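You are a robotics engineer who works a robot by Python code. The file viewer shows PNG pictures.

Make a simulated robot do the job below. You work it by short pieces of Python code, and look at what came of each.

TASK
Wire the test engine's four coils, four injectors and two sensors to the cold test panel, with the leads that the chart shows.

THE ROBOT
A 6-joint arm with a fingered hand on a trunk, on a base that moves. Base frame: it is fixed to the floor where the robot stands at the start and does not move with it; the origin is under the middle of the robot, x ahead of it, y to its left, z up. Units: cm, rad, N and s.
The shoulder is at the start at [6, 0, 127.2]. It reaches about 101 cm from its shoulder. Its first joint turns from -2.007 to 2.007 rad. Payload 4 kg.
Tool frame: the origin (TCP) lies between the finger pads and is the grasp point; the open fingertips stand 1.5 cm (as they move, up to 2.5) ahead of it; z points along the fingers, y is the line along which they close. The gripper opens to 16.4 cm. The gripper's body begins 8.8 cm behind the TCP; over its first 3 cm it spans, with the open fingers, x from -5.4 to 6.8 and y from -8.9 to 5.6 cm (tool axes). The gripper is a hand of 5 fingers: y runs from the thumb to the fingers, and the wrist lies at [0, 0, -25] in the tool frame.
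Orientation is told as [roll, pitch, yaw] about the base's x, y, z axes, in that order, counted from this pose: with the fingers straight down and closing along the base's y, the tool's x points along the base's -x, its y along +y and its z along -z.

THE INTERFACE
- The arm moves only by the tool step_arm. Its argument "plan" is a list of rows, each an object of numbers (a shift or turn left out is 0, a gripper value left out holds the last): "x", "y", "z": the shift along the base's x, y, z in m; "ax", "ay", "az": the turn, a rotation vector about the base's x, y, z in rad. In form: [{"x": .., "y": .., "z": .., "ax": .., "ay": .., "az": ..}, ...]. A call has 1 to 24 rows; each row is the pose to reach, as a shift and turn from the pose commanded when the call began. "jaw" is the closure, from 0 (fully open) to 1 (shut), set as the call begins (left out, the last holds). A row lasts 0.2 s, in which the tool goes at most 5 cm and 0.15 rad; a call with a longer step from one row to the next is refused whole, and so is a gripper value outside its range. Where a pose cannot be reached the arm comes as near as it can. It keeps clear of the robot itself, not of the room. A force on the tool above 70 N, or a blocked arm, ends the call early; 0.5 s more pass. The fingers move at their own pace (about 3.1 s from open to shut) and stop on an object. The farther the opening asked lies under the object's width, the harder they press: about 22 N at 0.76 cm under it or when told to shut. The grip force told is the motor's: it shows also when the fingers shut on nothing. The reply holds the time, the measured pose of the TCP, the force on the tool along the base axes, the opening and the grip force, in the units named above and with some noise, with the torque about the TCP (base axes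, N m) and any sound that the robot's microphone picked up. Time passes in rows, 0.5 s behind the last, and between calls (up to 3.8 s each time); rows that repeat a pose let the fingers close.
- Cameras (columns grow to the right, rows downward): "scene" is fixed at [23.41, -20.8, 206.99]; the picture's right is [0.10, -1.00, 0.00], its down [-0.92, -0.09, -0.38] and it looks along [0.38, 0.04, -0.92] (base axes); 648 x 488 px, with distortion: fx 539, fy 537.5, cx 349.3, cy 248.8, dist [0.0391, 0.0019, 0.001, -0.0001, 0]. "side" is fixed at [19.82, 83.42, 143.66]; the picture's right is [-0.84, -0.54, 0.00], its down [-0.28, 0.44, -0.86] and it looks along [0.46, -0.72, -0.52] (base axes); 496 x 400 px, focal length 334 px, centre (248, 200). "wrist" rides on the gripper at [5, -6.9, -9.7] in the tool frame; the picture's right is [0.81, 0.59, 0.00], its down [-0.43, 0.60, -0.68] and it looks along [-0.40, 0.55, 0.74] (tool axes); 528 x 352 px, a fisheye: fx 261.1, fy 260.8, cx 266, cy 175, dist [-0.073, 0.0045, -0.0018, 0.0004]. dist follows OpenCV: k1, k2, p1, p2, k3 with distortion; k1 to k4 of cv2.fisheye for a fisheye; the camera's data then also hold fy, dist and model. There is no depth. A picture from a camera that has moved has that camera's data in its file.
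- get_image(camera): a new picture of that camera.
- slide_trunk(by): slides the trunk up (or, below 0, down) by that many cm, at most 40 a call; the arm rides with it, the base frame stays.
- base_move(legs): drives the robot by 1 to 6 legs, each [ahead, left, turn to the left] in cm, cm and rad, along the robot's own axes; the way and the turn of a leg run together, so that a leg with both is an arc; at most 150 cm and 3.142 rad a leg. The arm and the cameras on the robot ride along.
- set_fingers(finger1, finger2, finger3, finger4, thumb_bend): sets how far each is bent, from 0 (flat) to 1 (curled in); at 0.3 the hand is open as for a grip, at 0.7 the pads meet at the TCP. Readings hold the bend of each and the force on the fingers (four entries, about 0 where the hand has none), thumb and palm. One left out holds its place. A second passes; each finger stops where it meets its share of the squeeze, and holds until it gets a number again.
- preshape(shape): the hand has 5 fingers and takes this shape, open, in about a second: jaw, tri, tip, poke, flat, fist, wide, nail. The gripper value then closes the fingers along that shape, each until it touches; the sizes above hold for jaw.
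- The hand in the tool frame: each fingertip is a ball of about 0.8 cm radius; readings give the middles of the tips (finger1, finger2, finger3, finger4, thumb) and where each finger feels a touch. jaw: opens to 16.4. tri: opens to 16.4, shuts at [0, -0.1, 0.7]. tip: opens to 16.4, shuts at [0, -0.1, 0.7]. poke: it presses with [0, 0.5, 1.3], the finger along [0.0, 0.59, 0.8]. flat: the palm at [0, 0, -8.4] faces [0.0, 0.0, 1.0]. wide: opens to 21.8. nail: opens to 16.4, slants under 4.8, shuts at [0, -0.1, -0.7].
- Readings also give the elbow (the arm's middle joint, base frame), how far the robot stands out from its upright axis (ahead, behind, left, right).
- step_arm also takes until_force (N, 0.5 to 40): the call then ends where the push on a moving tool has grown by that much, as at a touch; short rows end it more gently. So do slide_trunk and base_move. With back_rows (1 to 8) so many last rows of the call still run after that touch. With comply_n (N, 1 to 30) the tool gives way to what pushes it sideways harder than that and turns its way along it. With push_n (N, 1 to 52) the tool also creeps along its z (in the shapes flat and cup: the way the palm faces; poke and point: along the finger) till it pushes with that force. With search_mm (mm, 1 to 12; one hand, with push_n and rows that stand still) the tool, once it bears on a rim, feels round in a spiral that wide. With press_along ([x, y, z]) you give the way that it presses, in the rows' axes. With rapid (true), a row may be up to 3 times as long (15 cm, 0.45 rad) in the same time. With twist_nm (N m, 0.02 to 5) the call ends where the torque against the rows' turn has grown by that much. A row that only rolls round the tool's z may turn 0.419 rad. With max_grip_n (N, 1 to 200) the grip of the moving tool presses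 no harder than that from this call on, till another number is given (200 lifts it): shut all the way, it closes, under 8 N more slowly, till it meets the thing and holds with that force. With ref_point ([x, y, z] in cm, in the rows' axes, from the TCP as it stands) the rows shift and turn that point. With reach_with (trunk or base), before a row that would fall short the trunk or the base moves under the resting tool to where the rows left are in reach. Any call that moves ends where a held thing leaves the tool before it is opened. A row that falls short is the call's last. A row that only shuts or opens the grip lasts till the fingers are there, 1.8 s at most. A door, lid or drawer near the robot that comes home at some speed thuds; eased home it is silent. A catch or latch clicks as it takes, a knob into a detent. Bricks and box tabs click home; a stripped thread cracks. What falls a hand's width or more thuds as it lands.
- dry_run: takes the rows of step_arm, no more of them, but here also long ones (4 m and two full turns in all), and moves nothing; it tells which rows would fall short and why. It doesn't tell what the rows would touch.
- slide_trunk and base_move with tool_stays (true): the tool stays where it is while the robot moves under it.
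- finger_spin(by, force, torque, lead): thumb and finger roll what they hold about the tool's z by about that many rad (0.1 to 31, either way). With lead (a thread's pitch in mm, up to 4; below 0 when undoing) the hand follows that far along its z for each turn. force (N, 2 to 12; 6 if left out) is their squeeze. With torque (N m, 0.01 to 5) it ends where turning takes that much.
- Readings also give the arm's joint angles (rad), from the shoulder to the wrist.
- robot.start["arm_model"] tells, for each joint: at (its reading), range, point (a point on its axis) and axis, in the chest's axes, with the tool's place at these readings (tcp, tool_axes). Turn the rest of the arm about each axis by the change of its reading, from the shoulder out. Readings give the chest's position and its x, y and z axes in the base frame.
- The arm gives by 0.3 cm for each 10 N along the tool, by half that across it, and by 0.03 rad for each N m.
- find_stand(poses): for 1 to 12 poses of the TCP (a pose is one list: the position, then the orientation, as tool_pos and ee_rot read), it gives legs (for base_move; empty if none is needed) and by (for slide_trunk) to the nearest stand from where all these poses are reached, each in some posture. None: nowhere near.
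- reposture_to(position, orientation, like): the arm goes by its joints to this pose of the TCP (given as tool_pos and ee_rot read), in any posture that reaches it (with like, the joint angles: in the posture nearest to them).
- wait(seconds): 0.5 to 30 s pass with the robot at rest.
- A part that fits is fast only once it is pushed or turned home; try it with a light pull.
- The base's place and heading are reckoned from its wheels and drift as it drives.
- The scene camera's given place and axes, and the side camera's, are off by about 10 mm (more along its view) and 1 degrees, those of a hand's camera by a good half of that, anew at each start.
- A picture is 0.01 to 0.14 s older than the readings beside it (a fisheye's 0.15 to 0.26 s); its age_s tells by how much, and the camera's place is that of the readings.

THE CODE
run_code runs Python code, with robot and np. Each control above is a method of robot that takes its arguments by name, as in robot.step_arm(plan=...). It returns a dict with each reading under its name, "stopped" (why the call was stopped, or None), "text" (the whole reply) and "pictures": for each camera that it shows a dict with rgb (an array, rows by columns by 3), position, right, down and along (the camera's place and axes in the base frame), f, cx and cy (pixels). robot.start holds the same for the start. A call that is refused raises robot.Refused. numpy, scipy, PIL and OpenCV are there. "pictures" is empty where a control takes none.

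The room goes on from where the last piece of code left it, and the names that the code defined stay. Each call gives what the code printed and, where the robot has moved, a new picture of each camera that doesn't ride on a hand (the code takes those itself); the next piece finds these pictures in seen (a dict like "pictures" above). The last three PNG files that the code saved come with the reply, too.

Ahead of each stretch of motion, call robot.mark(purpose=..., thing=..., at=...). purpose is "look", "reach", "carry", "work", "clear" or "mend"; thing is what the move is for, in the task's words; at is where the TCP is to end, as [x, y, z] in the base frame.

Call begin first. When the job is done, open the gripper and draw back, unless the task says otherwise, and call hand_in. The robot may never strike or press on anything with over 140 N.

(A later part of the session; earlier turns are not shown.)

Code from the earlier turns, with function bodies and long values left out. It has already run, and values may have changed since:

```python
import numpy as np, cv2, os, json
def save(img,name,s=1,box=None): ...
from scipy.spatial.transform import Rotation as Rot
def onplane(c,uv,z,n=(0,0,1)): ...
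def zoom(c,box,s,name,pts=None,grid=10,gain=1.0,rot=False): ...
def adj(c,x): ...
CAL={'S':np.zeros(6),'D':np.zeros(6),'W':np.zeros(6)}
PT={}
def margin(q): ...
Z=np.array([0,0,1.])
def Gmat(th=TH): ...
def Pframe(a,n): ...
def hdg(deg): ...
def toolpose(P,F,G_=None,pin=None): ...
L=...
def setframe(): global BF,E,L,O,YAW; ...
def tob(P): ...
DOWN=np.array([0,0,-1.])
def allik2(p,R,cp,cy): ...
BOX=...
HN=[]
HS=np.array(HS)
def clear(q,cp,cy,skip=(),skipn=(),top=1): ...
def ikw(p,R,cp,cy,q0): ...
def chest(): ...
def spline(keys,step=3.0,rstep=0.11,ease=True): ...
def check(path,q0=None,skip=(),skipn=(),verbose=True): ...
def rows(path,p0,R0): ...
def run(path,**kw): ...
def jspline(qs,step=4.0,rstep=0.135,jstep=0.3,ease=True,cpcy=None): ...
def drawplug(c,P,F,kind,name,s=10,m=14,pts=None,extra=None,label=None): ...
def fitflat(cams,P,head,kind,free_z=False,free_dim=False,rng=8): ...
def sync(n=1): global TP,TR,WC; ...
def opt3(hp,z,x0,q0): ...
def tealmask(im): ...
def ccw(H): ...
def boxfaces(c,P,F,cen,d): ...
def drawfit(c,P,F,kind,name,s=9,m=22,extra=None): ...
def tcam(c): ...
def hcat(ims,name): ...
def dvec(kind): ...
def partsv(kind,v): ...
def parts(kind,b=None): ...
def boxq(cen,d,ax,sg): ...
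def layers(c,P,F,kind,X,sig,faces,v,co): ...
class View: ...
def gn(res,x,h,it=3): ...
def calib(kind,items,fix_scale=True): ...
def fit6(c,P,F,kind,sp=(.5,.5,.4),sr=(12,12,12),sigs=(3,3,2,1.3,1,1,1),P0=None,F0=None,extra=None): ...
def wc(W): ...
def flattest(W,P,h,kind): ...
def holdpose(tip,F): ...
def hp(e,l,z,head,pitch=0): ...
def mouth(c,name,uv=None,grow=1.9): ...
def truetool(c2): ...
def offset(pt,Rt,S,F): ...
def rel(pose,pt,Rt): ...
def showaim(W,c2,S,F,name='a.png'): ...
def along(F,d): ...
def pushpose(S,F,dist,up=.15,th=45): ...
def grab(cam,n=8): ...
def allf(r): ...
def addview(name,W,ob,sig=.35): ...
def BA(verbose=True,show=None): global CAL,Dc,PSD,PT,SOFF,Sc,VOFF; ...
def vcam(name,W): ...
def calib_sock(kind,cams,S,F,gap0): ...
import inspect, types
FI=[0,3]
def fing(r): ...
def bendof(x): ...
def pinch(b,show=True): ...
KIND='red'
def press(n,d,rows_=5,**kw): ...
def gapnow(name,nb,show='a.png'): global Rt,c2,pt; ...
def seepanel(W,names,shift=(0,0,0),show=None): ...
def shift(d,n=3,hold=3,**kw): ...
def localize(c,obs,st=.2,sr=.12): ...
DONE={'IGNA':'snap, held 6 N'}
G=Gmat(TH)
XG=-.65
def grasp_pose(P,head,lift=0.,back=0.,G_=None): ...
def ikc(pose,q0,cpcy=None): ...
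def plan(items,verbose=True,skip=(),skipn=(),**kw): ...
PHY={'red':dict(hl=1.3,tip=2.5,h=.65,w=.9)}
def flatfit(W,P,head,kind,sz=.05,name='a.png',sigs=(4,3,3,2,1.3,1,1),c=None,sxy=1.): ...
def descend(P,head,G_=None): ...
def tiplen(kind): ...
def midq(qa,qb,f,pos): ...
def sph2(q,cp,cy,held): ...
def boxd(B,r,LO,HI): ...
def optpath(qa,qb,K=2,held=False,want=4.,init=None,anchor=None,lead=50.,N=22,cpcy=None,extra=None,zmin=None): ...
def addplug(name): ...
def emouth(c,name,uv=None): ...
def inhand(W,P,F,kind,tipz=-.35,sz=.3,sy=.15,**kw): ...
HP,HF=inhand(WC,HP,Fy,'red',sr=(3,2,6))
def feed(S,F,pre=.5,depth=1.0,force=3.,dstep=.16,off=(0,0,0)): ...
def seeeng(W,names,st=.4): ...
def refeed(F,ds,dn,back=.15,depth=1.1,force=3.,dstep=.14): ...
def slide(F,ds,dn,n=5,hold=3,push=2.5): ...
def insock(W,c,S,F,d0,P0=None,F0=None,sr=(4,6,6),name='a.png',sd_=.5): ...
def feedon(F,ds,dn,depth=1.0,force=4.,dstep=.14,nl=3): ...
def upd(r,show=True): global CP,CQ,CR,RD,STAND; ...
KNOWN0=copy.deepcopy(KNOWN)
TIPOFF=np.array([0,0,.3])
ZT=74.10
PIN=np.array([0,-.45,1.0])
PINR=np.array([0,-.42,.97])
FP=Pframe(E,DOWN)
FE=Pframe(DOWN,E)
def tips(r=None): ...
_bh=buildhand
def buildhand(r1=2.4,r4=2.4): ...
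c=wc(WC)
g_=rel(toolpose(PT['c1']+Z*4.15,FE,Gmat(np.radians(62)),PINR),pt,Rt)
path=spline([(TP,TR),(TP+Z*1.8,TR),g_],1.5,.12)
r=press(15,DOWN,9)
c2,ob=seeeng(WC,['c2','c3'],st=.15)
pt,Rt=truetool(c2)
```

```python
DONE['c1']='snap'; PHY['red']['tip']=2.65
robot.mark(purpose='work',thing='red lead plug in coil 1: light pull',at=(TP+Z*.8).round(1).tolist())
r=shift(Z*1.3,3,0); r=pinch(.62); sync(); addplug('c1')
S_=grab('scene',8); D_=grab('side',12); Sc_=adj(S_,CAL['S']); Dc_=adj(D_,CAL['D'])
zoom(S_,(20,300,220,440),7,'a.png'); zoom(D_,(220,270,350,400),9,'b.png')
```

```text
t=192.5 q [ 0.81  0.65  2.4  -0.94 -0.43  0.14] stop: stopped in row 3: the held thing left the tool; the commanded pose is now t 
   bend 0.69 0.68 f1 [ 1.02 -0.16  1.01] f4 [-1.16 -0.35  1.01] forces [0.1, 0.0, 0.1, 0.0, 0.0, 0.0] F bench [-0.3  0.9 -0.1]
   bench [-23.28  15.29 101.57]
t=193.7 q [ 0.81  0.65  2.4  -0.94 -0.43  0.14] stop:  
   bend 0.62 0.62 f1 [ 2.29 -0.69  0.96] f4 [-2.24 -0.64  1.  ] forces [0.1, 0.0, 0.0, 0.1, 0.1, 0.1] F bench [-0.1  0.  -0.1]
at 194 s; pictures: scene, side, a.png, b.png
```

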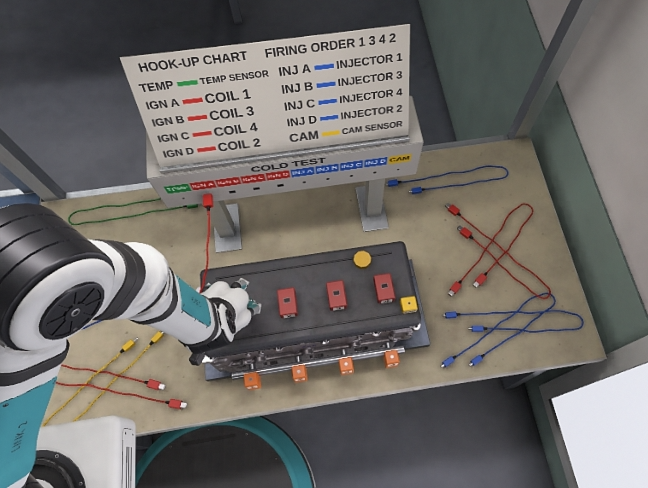

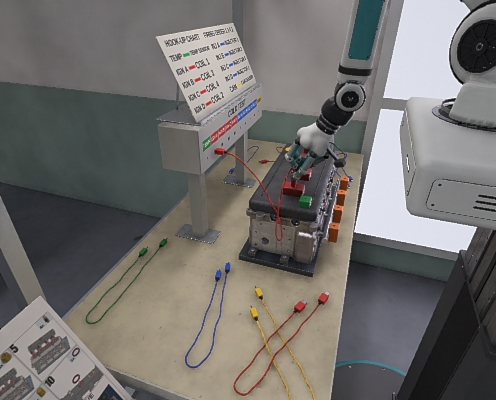

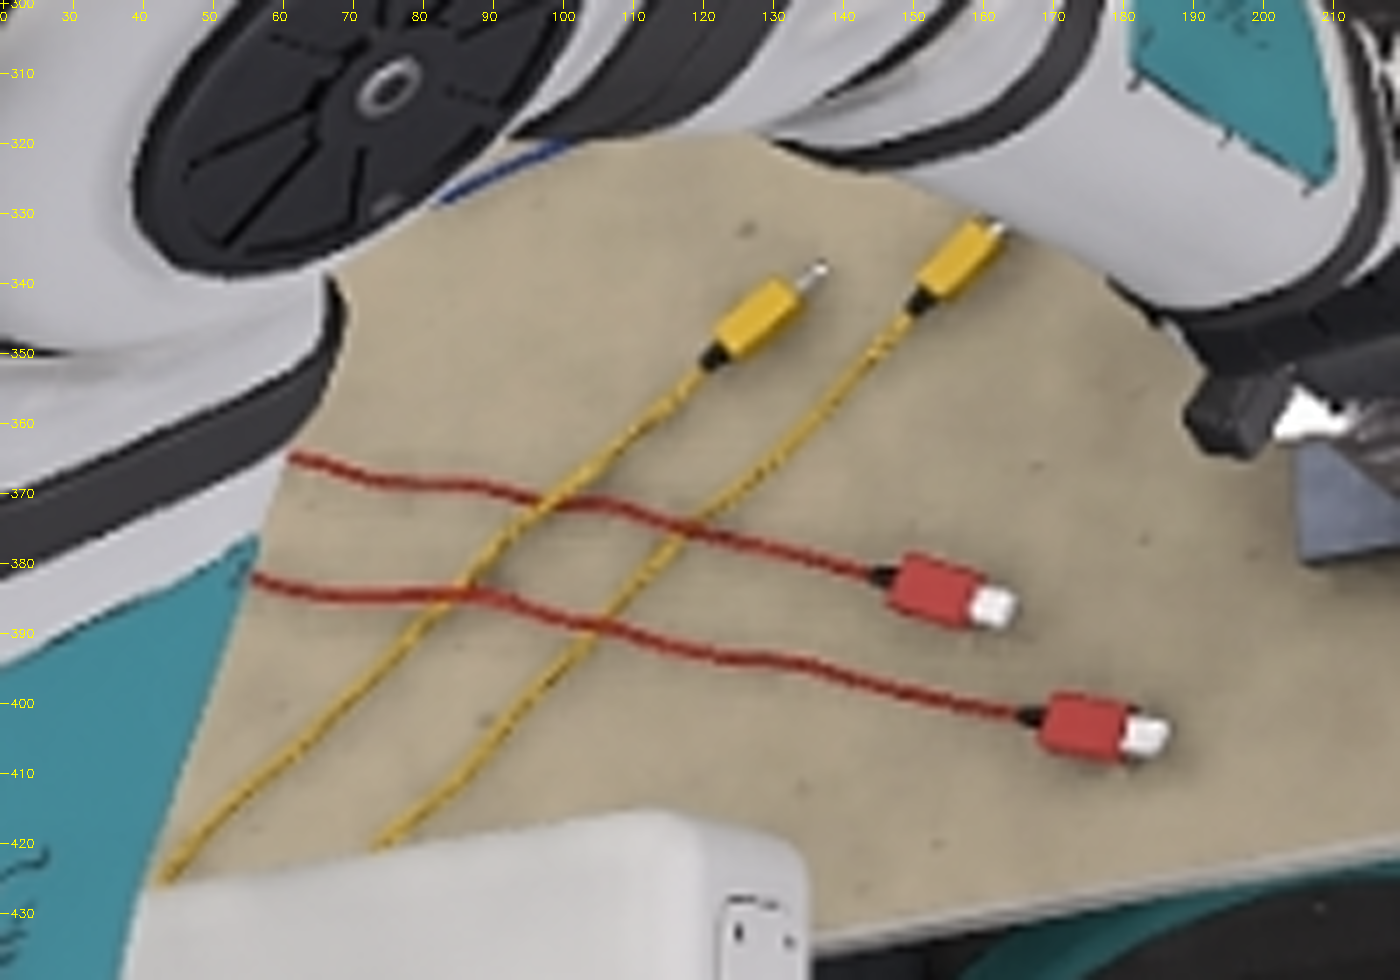

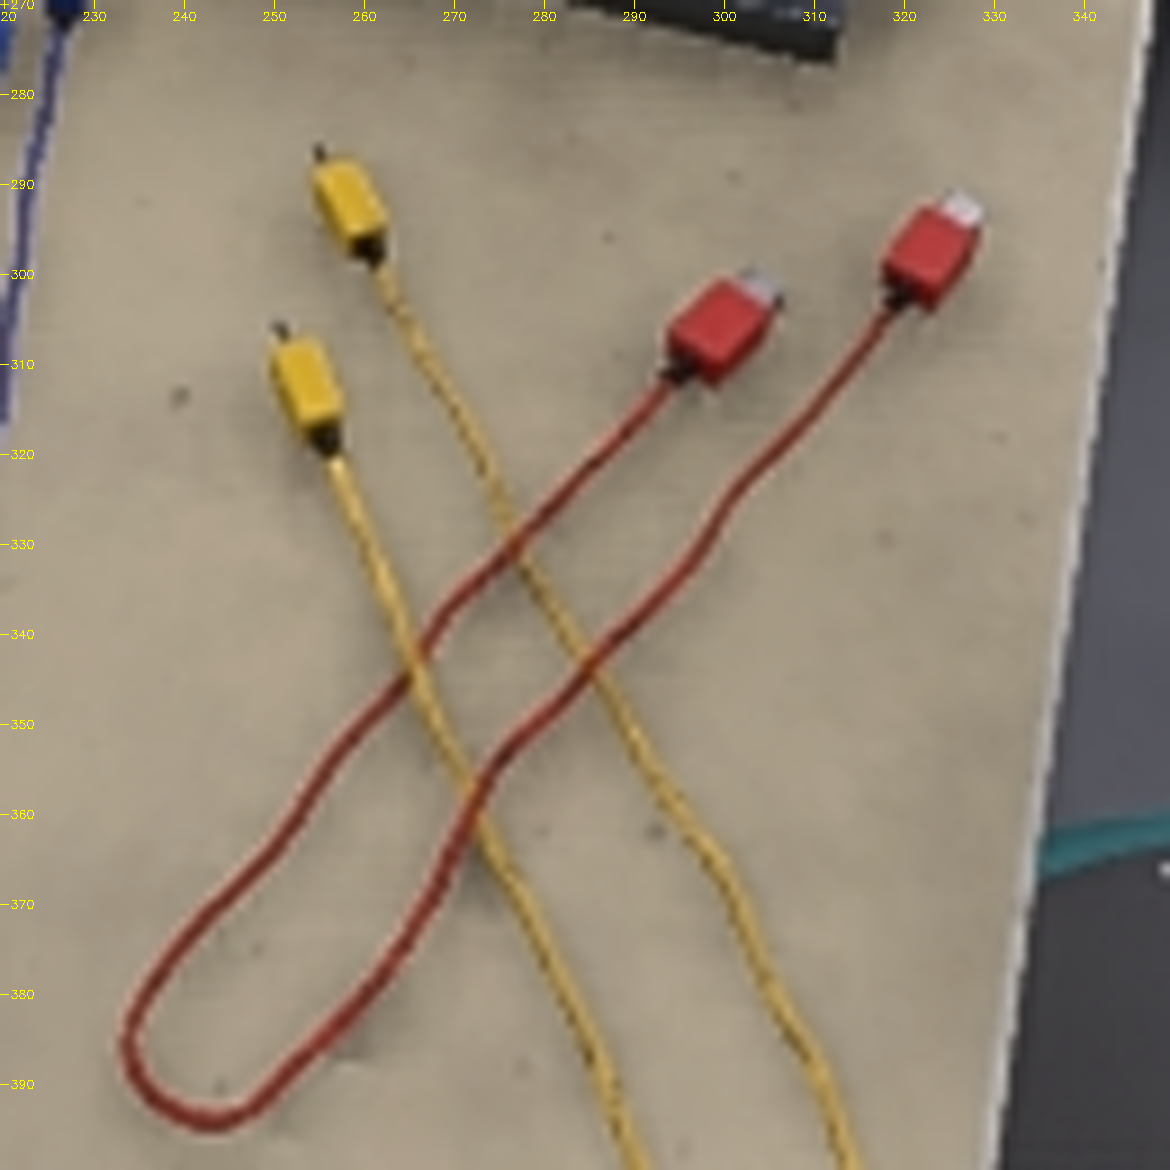

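```python
def locate(kind,uvs,head,name='a.png'):
    """plug on the bench from the fixed cameras; uvs: dict camera -> pixel; head in bench degrees"""
    cams=[dict(S=Sc_,D=Dc_)[k] for k in uvs]; P=np.mean([onplane(c,uv,ZT+.2+.7) for c,uv in zip(cams,uvs.values())],0)
    x,Es,e=fitflat(cams,np.array([P[0],P[1],ZT+.85]),head+YAW,kind,rng=8)
    if name: hcat([drawplug(c,x[:3],Pframe(hdg(x[3]),DOWN),kind,None,12,12,E_) for c,E_ in zip(cams,Es)],name)
    print('plug bench',tob(x[:3]),'head (bench) %.1f'%(x[3]-YAW),'res %.2f'%e); return x[:3],x[3]
def options(pose,dz=0,skipn=('f1tip','f4tip'),cpcy=None):
    cp,cy=cpcy or chest(); out=[]
    for s in allik2(pose[0],pose[1],cp+Z*dz,cy):
        s=np.array(s); print('  ',np.round(s,2),'m %.2f'%margin(s).min(),clear(s,cp+Z*dz,cy,skipn=skipn,top=2)); out.append(s)
    return out
PP,PH=locate('red',dict(S=(174,403.5),D=(323,298)),-108)
buildhand(2.4,2.4)
o_=options(grasp_pose(PP,PH)); options(grasp_pose(PP,PH,4,2))
HPn=PIN+G@[.65,0,.25]
def nomhold(tip,F,G_=None,kind='red'):
    G_=G if G_ is None else G_; R=F@G_.T; return np.array(tip,float)-R@(PIN+G_@[.65+PHY[kind]['tip'],0,.25]),R
for k,F in (('c2',FE),('IGND',FP)):
    print(k); options(nomhold(PT[k]-F[:,0]*2.2,F)); options(toolpose(PT[k]-F[:,0]*4,F,Gmat(np.radians(60)),PINR))
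```

```text
plug bench [-37.25  34.64  74.95] head (bench) -108.7 res 0.10
   [-0.43  1.53  1.92 -1.28  0.45  0.53] m 0.65 [(1.3, 'table', 'f2dip'), (6.8, 'ebase', 'f4dip')]
   [-0.43  1.53  1.92  1.86 -0.45 -2.61] m 0.39 [(1.4, 'table', 'f2dip'), (6.7, 'ebase', 'f4dip')]
   [-0.48  1.41  2.01 -1.15  0.45  0.44] m 0.56 [(5.3, 'table', 'f3dip'), (9.8, 'ebase', 'f4dip')]
   [-0.48  1.41  2.01  1.99 -0.45 -2.7 ] m 0.30 [(5.4, 'table', 'f2dip'), (9.8, 'ebase', 'f4dip')]
c2
   [ 1.22  0.89  2.19  1.88  0.94 -3.07] m -0.07 [(5.4, 'c2', 'f1dip'), (5.7, 'Pc1', 'f1dip')]
   [ 1.22  0.89  2.19 -1.27 -0.94  0.07] m 0.37 [(5.4, 'c2', 'f1dip'), (5.7, 'Pc1', 'f1dip')]
   [ 1.02  0.74  2.17  1.69  0.44 -2.66] m 0.34 [(4.7, 'c2', 'f1dip'), (5.2, 'Pc1', 'f1pip')]
   [ 1.02  0.74  2.17 -1.45 -0.44  0.48] m 0.40 [(4.7, 'c2', 'f1dip'), (5.1, 'Pc1', 'f1pip')]
IGND
   [0.79 0.8  1.84 1.48 0.42 0.99] m 0.73 [(5.3, 'panel', 'f4dip'), (5.9, 'ch1', 'cam')]
   [ 0.79  0.8   1.84 -1.67 -0.42 -2.16] m 0.73 [(5.3, 'panel', 'f1dip'), (5.9, 'ch1', 'cam')]
   [0.88 0.97 1.88 2.09 0.87 0.3 ] m 0.54 [(4.5, 'panel', 'f1dip'), (9.1, 'ch1', 'thpip')]
   [ 0.88  0.97  1.88 -1.05 -0.87 -2.84] m 0.16 [(4.5, 'panel', 'f1dip'), (9.1, 'ch1', 'thpip')]
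at 194 s; pictures: a.png
```

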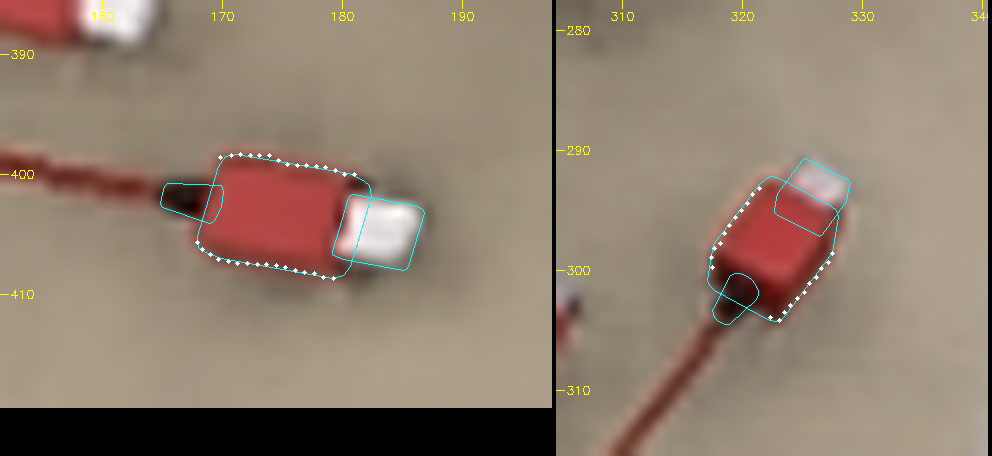

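```python
def chestbox():
    b=tob(chest()[0]); BOX['chest']=([b[0]-20,b[1]-19,b[2]-23],[b[0]+16.5,b[1]+19,b[2]-9])
chestbox(); BOX['loop1']=([-23,19,80],[-7,27,101])
def dry(path):
    bad=[]; p0,R0=TP,TR; idx=np.unique(np.linspace(0,len(path)-1,min(24,len(path))).round().astype(int))
    t=robot.dry_run(plan=rows([path[i] for i in idx],p0,R0))['text']; print('   dry:',t[:300]); return t
def go(items,purpose,thing,minc=2.,force=False,step=3.8,rstep=.135,**kw):
    path=plan(items,step=step,rstep=rstep); mm,w,_,dq=check(path[2:-2] if len(path)>6 else path,q0=check(path[:2],verbose=False)[2] if len(path)>6 else None,verbose=False)
    t=dry(path)
    if not force and (mm<0 or w[0]<minc or 'short' in t.replace('none would fall short','').replace('no row would fall short','')): print('NOT RUN',mm,w); return None
    robot.mark(purpose=purpose,thing=thing,at=path[-1][0].round(1).tolist()); r=run(path,**kw); fing(r); sync(4); return r
gp=grasp_pose(PP,PH,4,2); qg=ikc(gp,[-.48,1.41,2.01,-1.15,.45,.44])
q1=ikc((TP+Z*2.5-E*2.5,TR),CQ)
vs=optpath(q1,qg,2,False,want=5.)
path=plan([q1]+vs+[qg]); dry(path)
```

```text
opt cost 28.9, 6 s
rows 29 margin 0.09 dq 0.29 q end [-0.48  1.41  2.01 -1.15  0.45  0.44] min clear [(0.7, 'Pc1', 'f1tip', 0), (1.9, 'Pc1', 'f4tip', 1)] end (4.3, 'table', 'f1tip', 28)
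   way [[-25, 15, 103], [-29, 22, 102], [-33, 25, 101], [-34, 27, 99], [-33, 33, 96], [-35, 39, 93], [-37, 42, 91], [-40, 43, 88], [-39, 40, 83], [-36, 38, 80]]
   dry: every row is in reach
fingertips at the last pose, as now bent (base frame): [[34.5, 23.2, 79.4], [36.4, 24.8, 82.0], [37.6, 24.7, 81.8], [39.1, 22.8, 79.4], [37.3, 28.7, 81.4]]
at 194 s; pictures: scene, side
```

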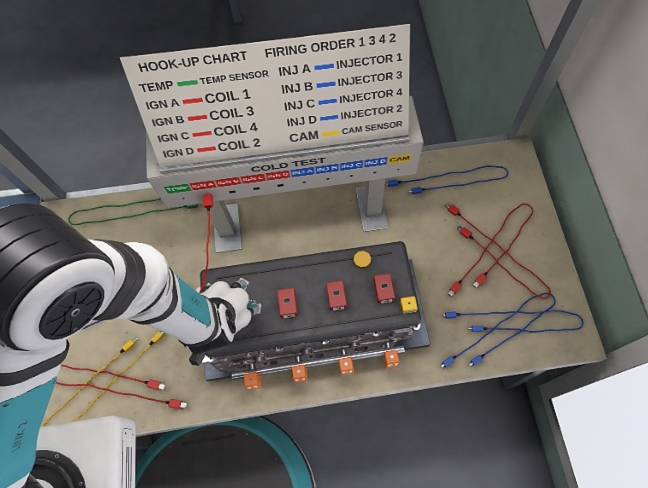

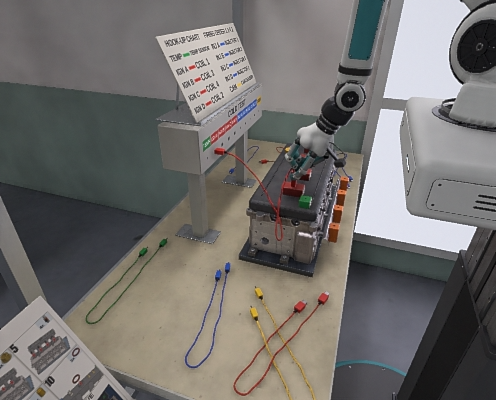

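```python
def listclear(path):
    cp,cy=chest(); q=CQ
    for i,(p,R) in enumerate(path):
        q,e=ikw(p,R,cp,cy,q)
        if i%2==0: print(i,tob(p).round(0),q.round(2),clear(q,cp,cy,top=2))
listclear(path)
```

```text
0 [-25.  15. 103.] [ 0.85  0.6   2.45 -0.98 -0.43  0.15] [(0.7, 'Pc1', 'f1tip'), (1.9, 'loop1', 'f1tip')]
2 [-28.  20. 103.] [ 0.85  0.57  2.48 -1.46 -0.38  0.62] [(3.4, 'Pc1', 'f4tip'), (3.9, 'chest', 'wrist')]
4 [-31.  23. 102.] [ 0.8   0.58  2.48 -1.89 -0.34  1.2 ] [(3.7, 'temp', 'f4tip'), (4.3, 'chest', 'wrist')]
6 [-33.  25. 101.] [ 0.74  0.6   2.48 -2.3  -0.3   1.78] [(4.5, 'chest', 'cam'), (5.4, 'temp', 'f4tip')]
8 [-35.  25. 100.] [ 0.65  0.62  2.48 -2.69 -0.24  2.37] [(5.3, 'chest', 'cam'), (6.2, 'engine', 'f4tip')]
10 [-33.  29.  98.] [ 0.43  0.68  2.47 -2.75 -0.14  2.44] [(4.9, 'engine', 'f4tip'), (5.1, 'temp', 'f3pip')]
12 [-33.  33.  96.] [ 0.25  0.75  2.47 -2.73 -0.08  2.34] [(5.9, 'loop1', 'f3pp'), (6.7, 'engine', 'f4dip')]
14 [-34.  37.  94.] [ 0.08  0.81  2.46 -2.7  -0.03  2.21] [(8.2, 'chest', 'cam'), (8.9, 'elugs', 'f4dip')]
16 [-35.  40.  93.] [-0.07  0.88  2.45 -2.73  0.01  2.14] [(9.2, 'chest', 'cam'), (11.1, 'elugs', 'f4pip')]
18 [-37.  42.  91.] [-0.21  0.96  2.44 -2.66  0.06  1.95] [(8.5, 'chest', 'wrist'), (13.2, 'elugs', 'f4pip')]
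20 [-39.  43.  89.] [-0.33  1.04  2.42 -2.6   0.12  1.76] [(6.7, 'chest', 'wrist'), (12.8, 'table', 'f4tip')]
22 [-41.  43.  87.] [-0.42  1.13  2.4  -2.53  0.19  1.53] [(5.2, 'chest', 'wrist'), (10.6, 'table', 'f4tip')]
24 [-39.  40.  83.] [-0.46  1.26  2.29 -2.16  0.3   1.12] [(7.1, 'chest', 'wrist'), (7.4, 'table', 'f4tip')]
26 [-36.  39.  81.] [-0.48  1.35  2.13 -1.57  0.39  0.73] [(5.5, 'table', 'f4tip'), (9.9, 'ebase', 'f4tip')]
28 [-36.  38.  80.] [-0.48  1.41  2.01 -1.15  0.45  0.44] [(4.3, 'table', 'f1tip'), (8.7, 'ebase', 'f4tip')]
at 194 s; pictures: none, as the robot has not moved
```

```python
def chestbox():
    b=tob(chest()[0]); BOX['chest']=([b[0]-20,b[1]-15,b[2]-20],[b[0]+13,b[1]+15,b[2]-12])
chestbox()
OPTSRC=inspect.getsource(optpath).replace("wj=np.array([1,1,1,.6,.6,.35])","wj=np.array([1,1,1,.9,.9,.7])"); exec(OPTSRC,globals())
vs=optpath(q1,qg,2,False,want=4.)
path=plan([q1]+vs+[qg]); listclear(path); dry(path)
```

```text
opt cost 15.8, 6 s
rows 18 margin 0.09 dq 0.28 q end [-0.48  1.41  2.01 -1.15  0.45  0.44] min clear [(0.6, 'Pc1', 'f1tip', 0), (1.9, 'Pc1', 'f4tip', 1)] end (4.3, 'table', 'f1tip', 17)
   way [[-25, 15, 103], [-28, 20, 103], [-33, 24, 101], [-36, 28, 97], [-35, 32, 94], [-35, 36, 91], [-37, 37, 88], [-37, 38, 84], [-36, 38, 80]]
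0 [-25.  15. 103.] [ 0.85  0.6   2.44 -0.97 -0.43  0.15] [(0.6, 'Pc1', 'f1tip'), (1.9, 'loop1', 'f1tip')]
2 [-28.  20. 103.] [ 0.87  0.59  2.48 -1.46 -0.4   0.53] [(3.8, 'Pc1', 'f4tip'), (4.0, 'c1', 'f4tip')]
4 [-33.  24. 101.] [ 0.85  0.63  2.48 -2.01 -0.36  1.05] [(4.2, 'temp', 'f4tip'), (4.6, 'engine', 'f4tip')]
6 [-36.  28.  97.] [ 0.7   0.75  2.47 -2.14 -0.26  1.17] [(4.6, 'temp', 'f3pip'), (4.7, 'engine', 'f4tip')]
8 [-35.  32.  94.] [ 0.45  0.84  2.44 -1.94 -0.16  0.98] [(4.1, 'engine', 'f4pip'), (4.7, 'elugs', 'f4dip')]
10 [-35.  36.  91.] [ 0.21  0.93  2.4  -1.73 -0.06  0.78] [(6.1, 'elugs', 'f4pip'), (6.9, 'engine', 'f4pip')]
12 [-37.  37.  88.] [-0.02  1.05  2.34 -1.56  0.07  0.67] [(8.2, 'elugs', 'f4pip'), (9.7, 'engine', 'f4pip')]
14 [-37.  38.  84.] [-0.23  1.2   2.22 -1.37  0.22  0.55] [(8.6, 'table', 'f4tip'), (9.7, 'elugs', 'f4pip')]
16 [-36.  38.  80.] [-0.43  1.37  2.05 -1.19  0.41  0.46] [(5.1, 'table', 'f4tip'), (8.9, 'ebase', 'f4tip')]
   dry: every row is in reach
fingertips at the last pose, as now bent (base frame): [[34.5, 23.2, 79.4], [36.4, 24.8, 82.0], [37.6, 24.7, 81.8], [39.1, 22.8, 79.4], [37.3, 28.7, 81.4]]
at 194 s; pictures: scene, side
```

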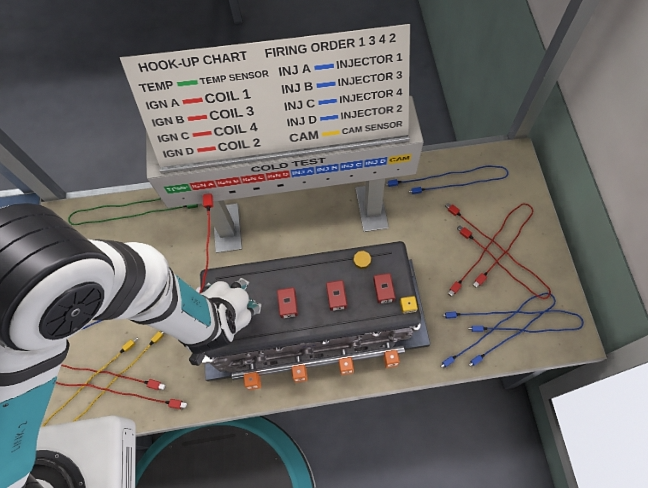

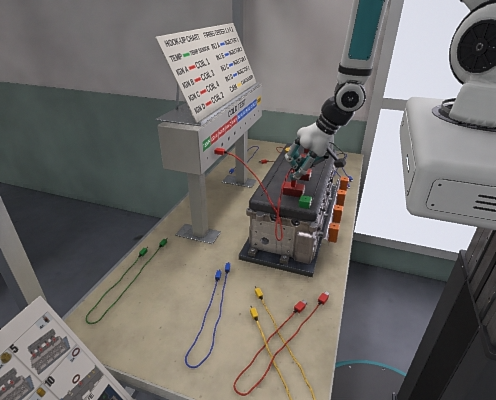

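```python
robot.mark(purpose='reach',thing='second red lead: plug for coil 2',at=gp[0].round(1).tolist())
r=run(path); fing(r); sync(4); save(WC['rgb'],'b.png',2)
PP2,PH2=flatfit(WC,PP,PH,'red'); flatfit(WC,PP2,PH2,'red',sz=1,name=None,sigs=(2,1.3,1,1))
```

```text
t=198.4 q [-0.47  1.4   2.02 -1.17  0.45  0.45] stop:  
   err [-0.03 -0.07  0.07] [ 0.17  0.13 -0.08] bench [-36.14  37.98  79.63]
   bend 0.62 0.62 f1 [ 2.29 -0.69  0.96] f4 [-2.24 -0.64  1.  ] forces [0.0, 0.0, 0.1, 0.1, 0.0, 0.0] F bench [ 0.  -0.7  0.8]
flat: bench [-37.51  34.92  74.7 ] head -96.1 (bench -109.8) moved [-0.32  0.22 -0.05 -1.16] sd [0.02 0.01 0.04 0.33] cost 32
flat: bench [-37.45  34.82  74.43] head -96.3 (bench -110.0) moved [ 0.09 -0.08 -0.32 -0.15] sd [0.02 0.02 0.06 0.29] cost 25
at 198 s; pictures: scene, side, b.png, a.png
```

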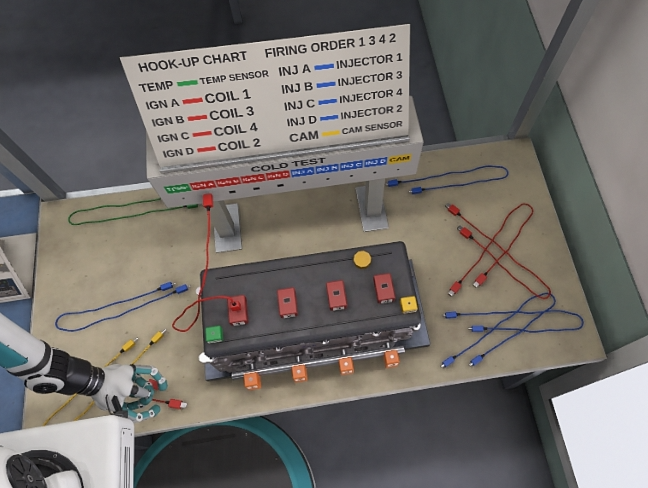

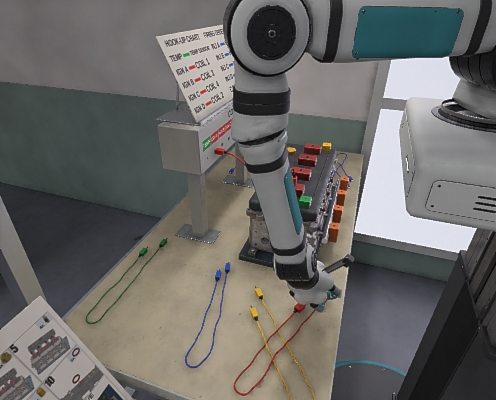

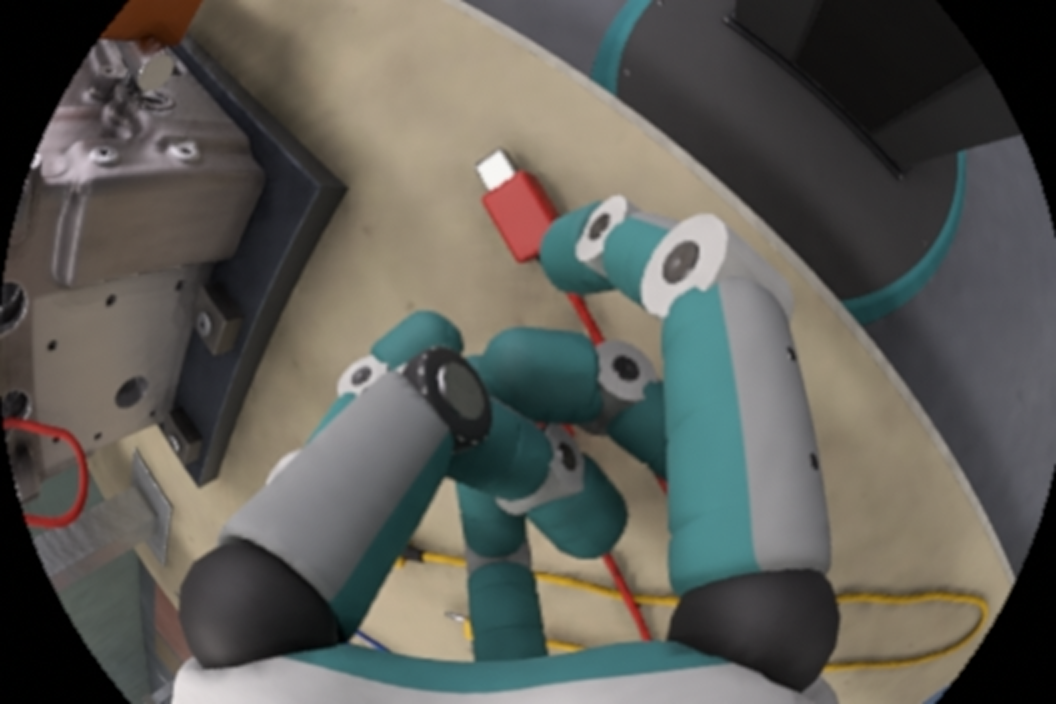

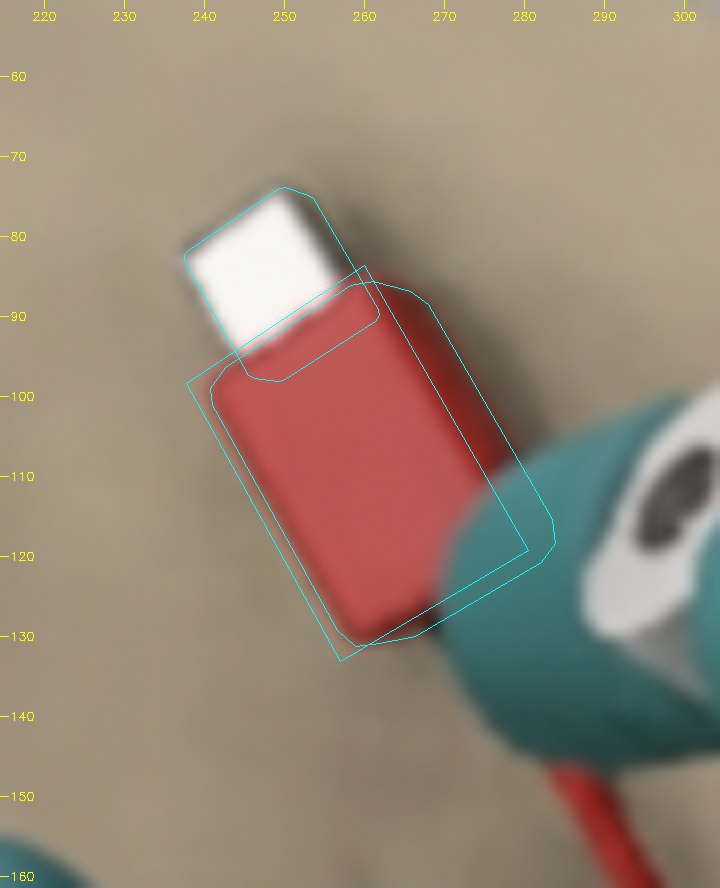

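```python
def grasp_pose(P,head,lift=0.,back=0.,G_=None):
    F=Pframe(hdg(head),DOWN); Q=np.array([P[0],P[1],ZT+.82+lift])+(XG-back)*F[:,0]
    return toolpose(Q,F,G_,PIN)
def descend(P,head,G_=None):
    g=grasp_pose(P,head,G_=G_); path=spline([(TP,TR),grasp_pose(P,head,1.4,.15,G_),g],1.3,.06)+[g]
    r=run(path); fing(r); sync(3)
    P,head=flatfit(WC,P,head,KIND,sigs=(3,2,1.3,1,1),name=None); F=Pframe(hdg(head),DOWN)
    t=tips(r)@TR.T+TP; o=(t-P)@F; print('   tips in plug frame',o.round(2).tolist(),'over bench',t[:,2]-ZT)
    return P,head,o,t[:,2].mean()-ZT
def grip(n=2):
    global HP,HF,WG
    r=pinch(.78)
    for i in range(n-1): r=pinch(.9)
    sync(3); WG=WC
    HP,HF=inhand(WC,PIN+G@[-XG,0,.25],G,KIND,tipz=-.2,sr=(3,2,8)); drawfit(tcam(WC),HP,HF,KIND,'a.png',8); print('   over bench',(tips()@TR.T+TP)[:,2]-ZT); return r
PP3,PH3,o,h=descend(PP2,PH2)
if abs(o[:,1].mean())<.3 and h<1.2 and -.75<o[:,0].mean()<-.05: grip()
```

```text
t=200.1 q [-0.43  1.53  1.92 -1.26  0.45  0.53] stop:  
   err [ 0.05 -0.04 -0.08] [-0.16 -0.09  0.33] bench [-36.93  36.37  75.4 ]
   bend 0.62 0.62 f1 [ 2.29 -0.69  0.96] f4 [-2.24 -0.64  1.  ] forces [0.1, 0.0, 0.0, 0.0, 0.0, 0.0] F bench [ 0.4  0.  -0.1]
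flat: bench [-37.41  34.86  74.64] head -95.4 (bench -109.1) moved [ 0.12 -0.04 -0.11  0.69] sd [0.01 0.01 0.03 0.18] cost 32
   tips in plug frame [[-0.48, 2.34, -0.37], [-0.47, -2.19, -0.32]] over bench [0.91 0.85]
t=201.1 q [-0.43  1.53  1.92 -1.26  0.45  0.53] stop:  ['touch: [[1.01, -0.38, 0.51], -, -, [-0.9, -0.41, 0.52], -]']
   bend 0.67 0.67 f1 [ 1.51 -0.41  0.78] f4 [-1.56 -0.44  0.87] forces [5.6, 0.0, 0.1, 5.7, 0.0, 0.0] F bench [-0.  -0.4  0.6]
t=202.0 q [-0.43  1.53  1.92 -1.26  0.45  0.53] stop:  ['touch: [[0.94, -0.28, 0.49], -, -, [-1.02, -0.32, 0.48], -]']
   bend 0.67 0.67 f1 [ 1.52 -0.24  0.8 ] f4 [-1.56 -0.33  0.73] forces [7.6, 0.0, 0.0, 7.6, 0.0, 0.0] F bench [-0.4 -0.6  1.4]
in hand: shift [ 0.43 -0.1   0.31] roll,pitch,yaw [-2.2 -3.8 -1.6] sd [0.02, 0.03, 0.07, 0.8, 0.72, 0.38] cost 27 co [-0.05, -0.35] tips [[-0.79, 1.61, -0.25], [-0.67, -1.46, -0.48]]
   over bench [0.82 0.93]
at 202 s; pictures: scene, side, a.png
```

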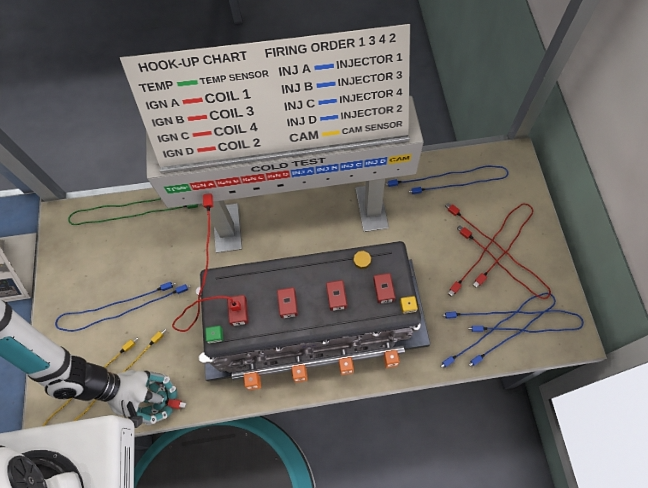

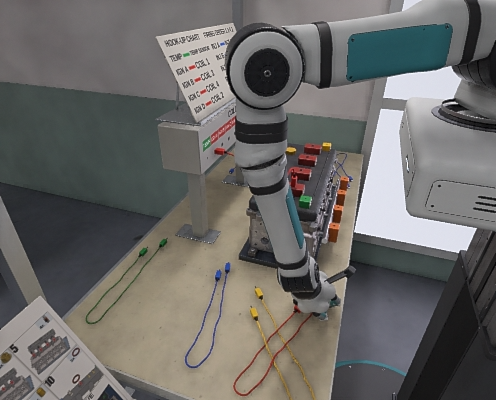

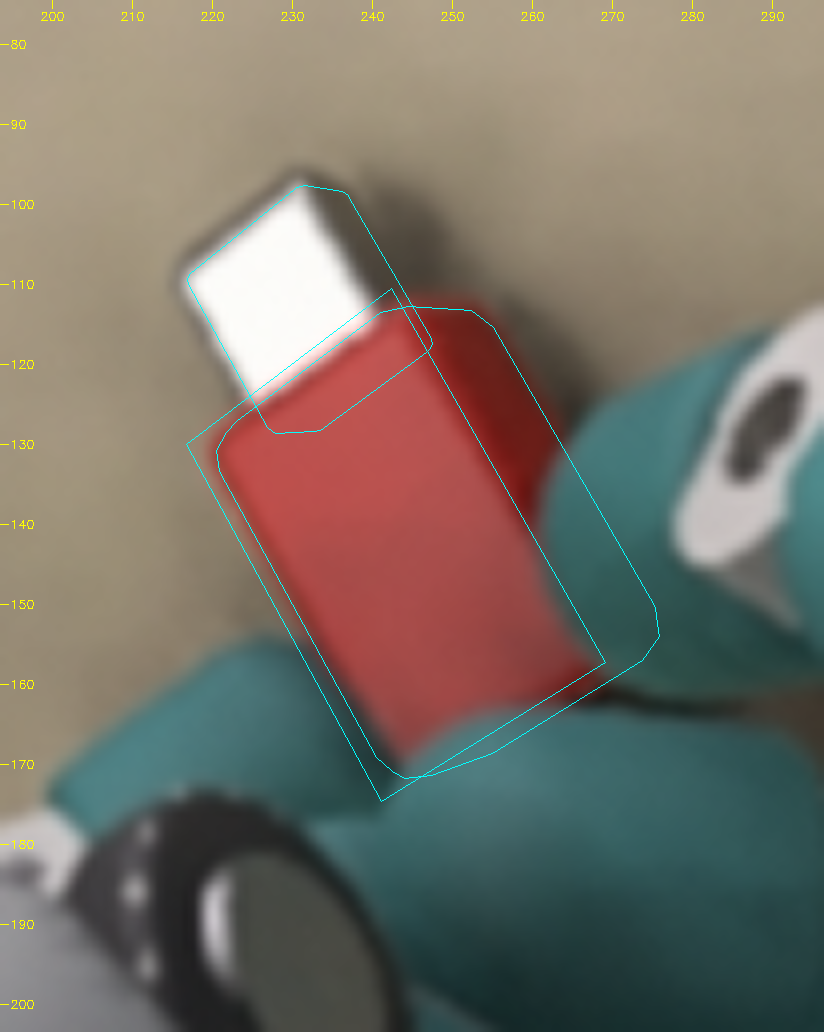

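```python
def debias(P,F):
    t=P+F[:,0]*tiplen(KIND); F2=F@Rot.from_rotvec(np.radians(BIAS.get(KIND,[0,0,0]))).as_matrix(); return t-F2[:,0]*tiplen(KIND),F2
BIAS={'red':[1.8,2.5,0]}
HPf,HFf=HP,HF; HP,HF=debias(HP,HF); buildhand(1.6,1.6)
goal=holdpose(PT['c2']+Z*1.8,FE); qg=ikc(goal,[1.22,.89,2.19,-1.27,-.94,.07]); qa=ikc(holdpose(PT['c2']+Z*5+L*.5-E*.5,FE),qg)
q1=ikc((TP+Z*6,TR),CQ)
vs=optpath(q1,qa,2,True,want=5.)
path=plan([q1]+vs+[qa,qg]); listclear(path); dry(path)
```

```text
opt cost 10.7, 9 s
rows 28 margin 0.10 dq 0.18 q end [ 1.22  0.89  2.18 -1.29 -0.91  0.12] min clear [(2.2, 'table', 'f1tip', 0), (4.1, 'Pc1', 'f1tip', 24)] end (4.1, 'c2', 'f4tip', 27)
   way [[-37, 36, 78], [-38, 34, 85], [-39, 31, 87], [-42, 29, 90], [-42, 25, 93], [-42, 21, 96], [-40, 17, 99], [-33, 14, 103], [-28, 10, 105], [-24, 5, 102]]
0 [-37.  36.  78.] [-0.43  1.47  1.97 -1.26  0.45  0.52] [(2.2, 'table', 'f1tip'), (7.3, 'ebase', 'f4tip')]
2 [-37.  35.  84.] [-0.36  1.27  2.19 -1.37  0.44  0.47] [(8.8, 'elugs', 'f4dip'), (8.8, 'table', 'f4tip')]
4 [-38.  33.  86.] [-0.19  1.19  2.3  -1.67  0.39  0.37] [(7.2, 'elugs', 'f4pip'), (8.8, 'engine', 'f4dip')]
6 [-39.  31.  87.] [-0.    1.13  2.38 -1.98  0.33  0.28] [(6.6, 'elugs', 'f4pip'), (7.6, 'engine', 'kn')]
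8 [-41.  30.  89.] [ 0.25  1.06  2.45 -2.31  0.25  0.16] [(6.8, 'elugs', 'f4pip'), (7.1, 'engine', 'kn')]
10 [-42.  28.  91.] [ 0.55  0.96  2.46 -2.37  0.1   0.06] [(5.4, 'engine', 'f4pp'), (5.5, 'elugs', 'f4pip')]
12 [-42.  25.  93.] [ 0.77  0.88  2.45 -2.42 -0.03  0.11] [(5.2, 'engine', 'f4pip'), (5.5, 'chest', 'wrist')]
14 [-42.  23.  95.] [ 0.97  0.82  2.44 -2.3  -0.17  0.02] [(5.3, 'chest', 'wrist'), (6.7, 'engine', 'f4pip')]
16 [-41.  20.  97.] [ 1.14  0.76  2.42 -2.21 -0.32 -0.01] [(6.6, 'chest', 'wrist'), (7.8, 'engine', 'f4dip')]
18 [-40.  17.  99.] [ 1.27  0.72  2.4  -2.09 -0.47 -0.04] [(7.5, 'engine', 'f4tip'), (8.6, 'chest', 'wrist')]
20 [-35.  15. 102.] [ 1.29  0.72  2.37 -1.92 -0.64 -0.02] [(6.6, 'engine', 'f4tip'), (7.5, 'temp', 'f4tip')]
22 [-31.  13. 103.] [ 1.28  0.73  2.34 -1.71 -0.75  0.04] [(6.1, 'Pc1', 'f4tip'), (6.2, 'c1', 'f4tip')]
24 [-28.  10. 105.] [ 1.25  0.75  2.31 -1.5  -0.84  0.12] [(4.1, 'Pc1', 'f1tip'), (6.8, 'c2', 'f4tip')]
26 [-24.   5. 104.] [ 1.23  0.84  2.21 -1.3  -0.91  0.14] [(5.8, 'c2', 'f4tip'), (6.4, 'Pc1', 'f1dip')]
   dry: every row is in reach
fingertips at the last pose, as now bent (base frame): [[56.3, -3.9, 101.9], [54.0, -5.4, 103.2], [54.4, -6.5, 103.2], [57.0, -6.8, 101.8], [54.8, -5.9, 107.2]]
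at 202 s; pictures: scene, side
```

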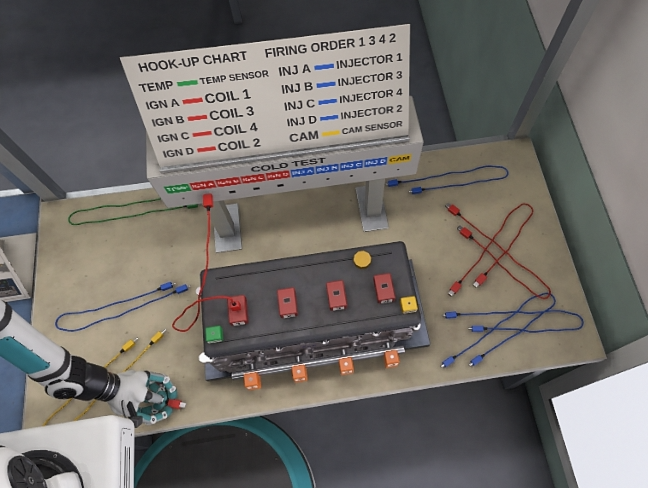

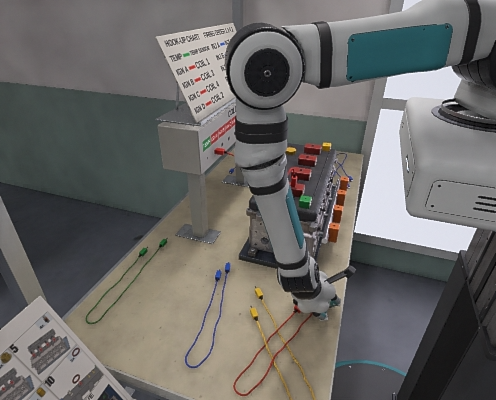

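```python
cp,cy=chest(); cc=(cp+Z*7,cy); BOX['chest']=(list(np.array(BOX['chest'][0])+[0,0,7]),list(np.array(BOX['chest'][1])+[0,0,7]))
qg=ikc(goal,[1.22,.89,2.19,-1.27,-.94,.07],cc); qa=ikc(holdpose(PT['c2']+Z*6+L*1-E*.5,FE),qg,cc)
def high(p,R):
    b=tob(p); return [1.0*max(0,min(106-b[2],(38-b[1])*2.5,(b[1]-4)*1.)), .7*max(0,-37-b[0])]
vs=optpath(CQ,qa,3,True,want=5.,cpcy=cc,extra=high)
pth,Q=jspline([CQ]+vs+[qa,qg],cpcy=cc)
for (p,R),q in list(zip(pth,Q))[::2]: print(tob(p).round(0),q.round(2),clear(q,*cc))
```

```text
opt cost 8.8, 11 s
[-36.  37.  84.] [-0.39  1.47  1.96 -1.28  0.39  0.52] (8.1, 'table', 'f4tip')
[-34.  40.  88.] [-0.25  1.27  2.11 -1.34  0.19  0.47] (12.0, 'elugs', 'f4pip')
[-32.  41.  93.] [-0.07  1.09  2.24 -1.39 -0.01  0.41] (10.1, 'loop1', 'kn')
[-30.  40.  98.] [ 0.13  0.93  2.34 -1.45 -0.21  0.36] (8.7, 'loop1', 'f4pp')
[-28.  38. 104.] [ 0.36  0.79  2.44 -1.51 -0.4   0.3 ] (7.9, 'loop1', 'f4pip')
[-27.  32. 107.] [ 0.62  0.71  2.46 -1.52 -0.49  0.24] (5.8, 'loop1', 'f4tip')
[-27.  24. 108.] [ 0.83  0.69  2.45 -1.49 -0.5   0.19] (5.8, 'loop1', 'f4tip')
[-29.  17. 108.] [ 1.02  0.67  2.42 -1.43 -0.52  0.14] (5.6, 'Pc1', 'f4tip')
[-27.  12. 109.] [ 1.14  0.76  2.34 -1.35 -0.7   0.09] (5.4, 'Pc1', 'f1tip')
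[-25.   6. 108.] [ 1.22  0.94  2.19 -1.26 -0.92  0.05] (6.8, 'Pc1', 'f1dip')
[-24.   5. 102.] [ 1.22  1.1   2.05 -1.23 -0.94  0.02] (4.1, 'c2', 'f4tip')
at 202 s; pictures: none, as the robot has not moved
```

```python
robot.mark(purpose='carry',thing='second red lead: plug to coil 2',at=goal[0].round(1).tolist())
r=upd(robot.slide_trunk(by=7.)); fing(r); sync(); chestbox(); print(chest())
qg=ikc(goal,qg); path=plan(vs+[qa,qg]); mm,w,_,_=check(path,verbose=False)
if mm>0 and w[0]>3:
    r=run(path); fing(r); sync(4); save(WC['rgb'],'b.png',2)
    c2,ob=seeeng(WC,['c2','c3','c4']); pt,Rt=truetool(c2)
    HPf,HFf=inhand(WC,HPf,HFf,KIND,tipz=-.3,sr=(3,2,6)); HP,HF=debias(HPf,HFf); offset(pt,Rt,PT['c2'],FE); showaim(WC,c2,PT['c2'],FE)
```

```text
t=203.4 q [-0.43  1.53  1.92 -1.26  0.45  0.53] stop:  ['touch: [[0.97, -0.26, 0.47], -, -, [-0.93, -0.18, 0.47], -]']
   bend 0.67 0.68 f1 [ 1.5  -0.18  0.76] f4 [-1.45 -0.16  0.78] forces [7.3, 0.1, 0.1, 7.2, 0.0, 0.0] F bench [ 0.2 -0.4  0.3]
(array([ 10.91,  18.54, 145.03]), np.float64(0.2381392558143565))
rows 21 margin 0.10 dq 0.14 q end [ 1.22  1.1   2.05 -1.23 -0.94  0.02] min clear [(4.1, 'c2', 'f4tip', 20), (5.0, 'loop1', 'f4tip', 11)] end (4.1, 'c2', 'f4tip', 20)
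   way [[-36, 37, 84], [-34, 40, 88], [-32, 41, 93], [-30, 40, 98], [-28, 38, 104], [-27, 32, 107], [-27, 24, 108], [-29, 17, 108], [-27, 12, 109], [-25, 6, 108], [-24, 5, 102]]
t=205.2 q [-0.08  1.09  2.23 -1.25  0.01  0.27] stop:  ['touch: [[0.96, -0.19, 0.41], -, -, [-0.9, -0.21, 0.5], -]', "out of reach, approached as far as the arm can: row 5 (row 5: the arm can't take that pose from this posture; short by 0.5 cm and 0.017 rad)"]
   err [-15.84  32.82  -9.67] [-38.77  50.38  59.74] bench [-31.69  40.38  92.7 ]
   bend 0.67 0.68 f1 [ 1.5  -0.18  0.76] f4 [-1.45 -0.16  0.78] forces [7.2, 0.1, 0.1, 7.2, 0.0, 0.0] F bench [-0.1  0.4 -0.4]
Traceback (most recent call last):
  File "code104", line 10, in seeeng
    return localize(c,ob,st=st),ob
           ~~~~~~~~^^^^^^^^^^^^
  File "code87", line 10, in localize
    s=least_squares(res,np.zeros(6)); c2=adj(c,s.x); sd=np.sqrt(np.diag(np.linalg.inv(s.jac.T@s.jac)))
  File "code87", line 8, in res
    e=((proj(adj(c,x),[PT[k] for k in obs])-np.array(list(obs.values())))/.35).ravel()
        ~~~~^^^^^^^^^^^^^^^^^^^^^^^^^^^^^^^
  File "code3", line 9, in proj
    P=np.atleast_2d(np.array(P,float)); X=(P-c['position'])@camR(c).T
                                           ~^~~~~~~~~~~~~~
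ValueError: operands could not be broadcast together with shapes (1,0) (3,)
at 205 s; pictures: scene, side, b.png
```

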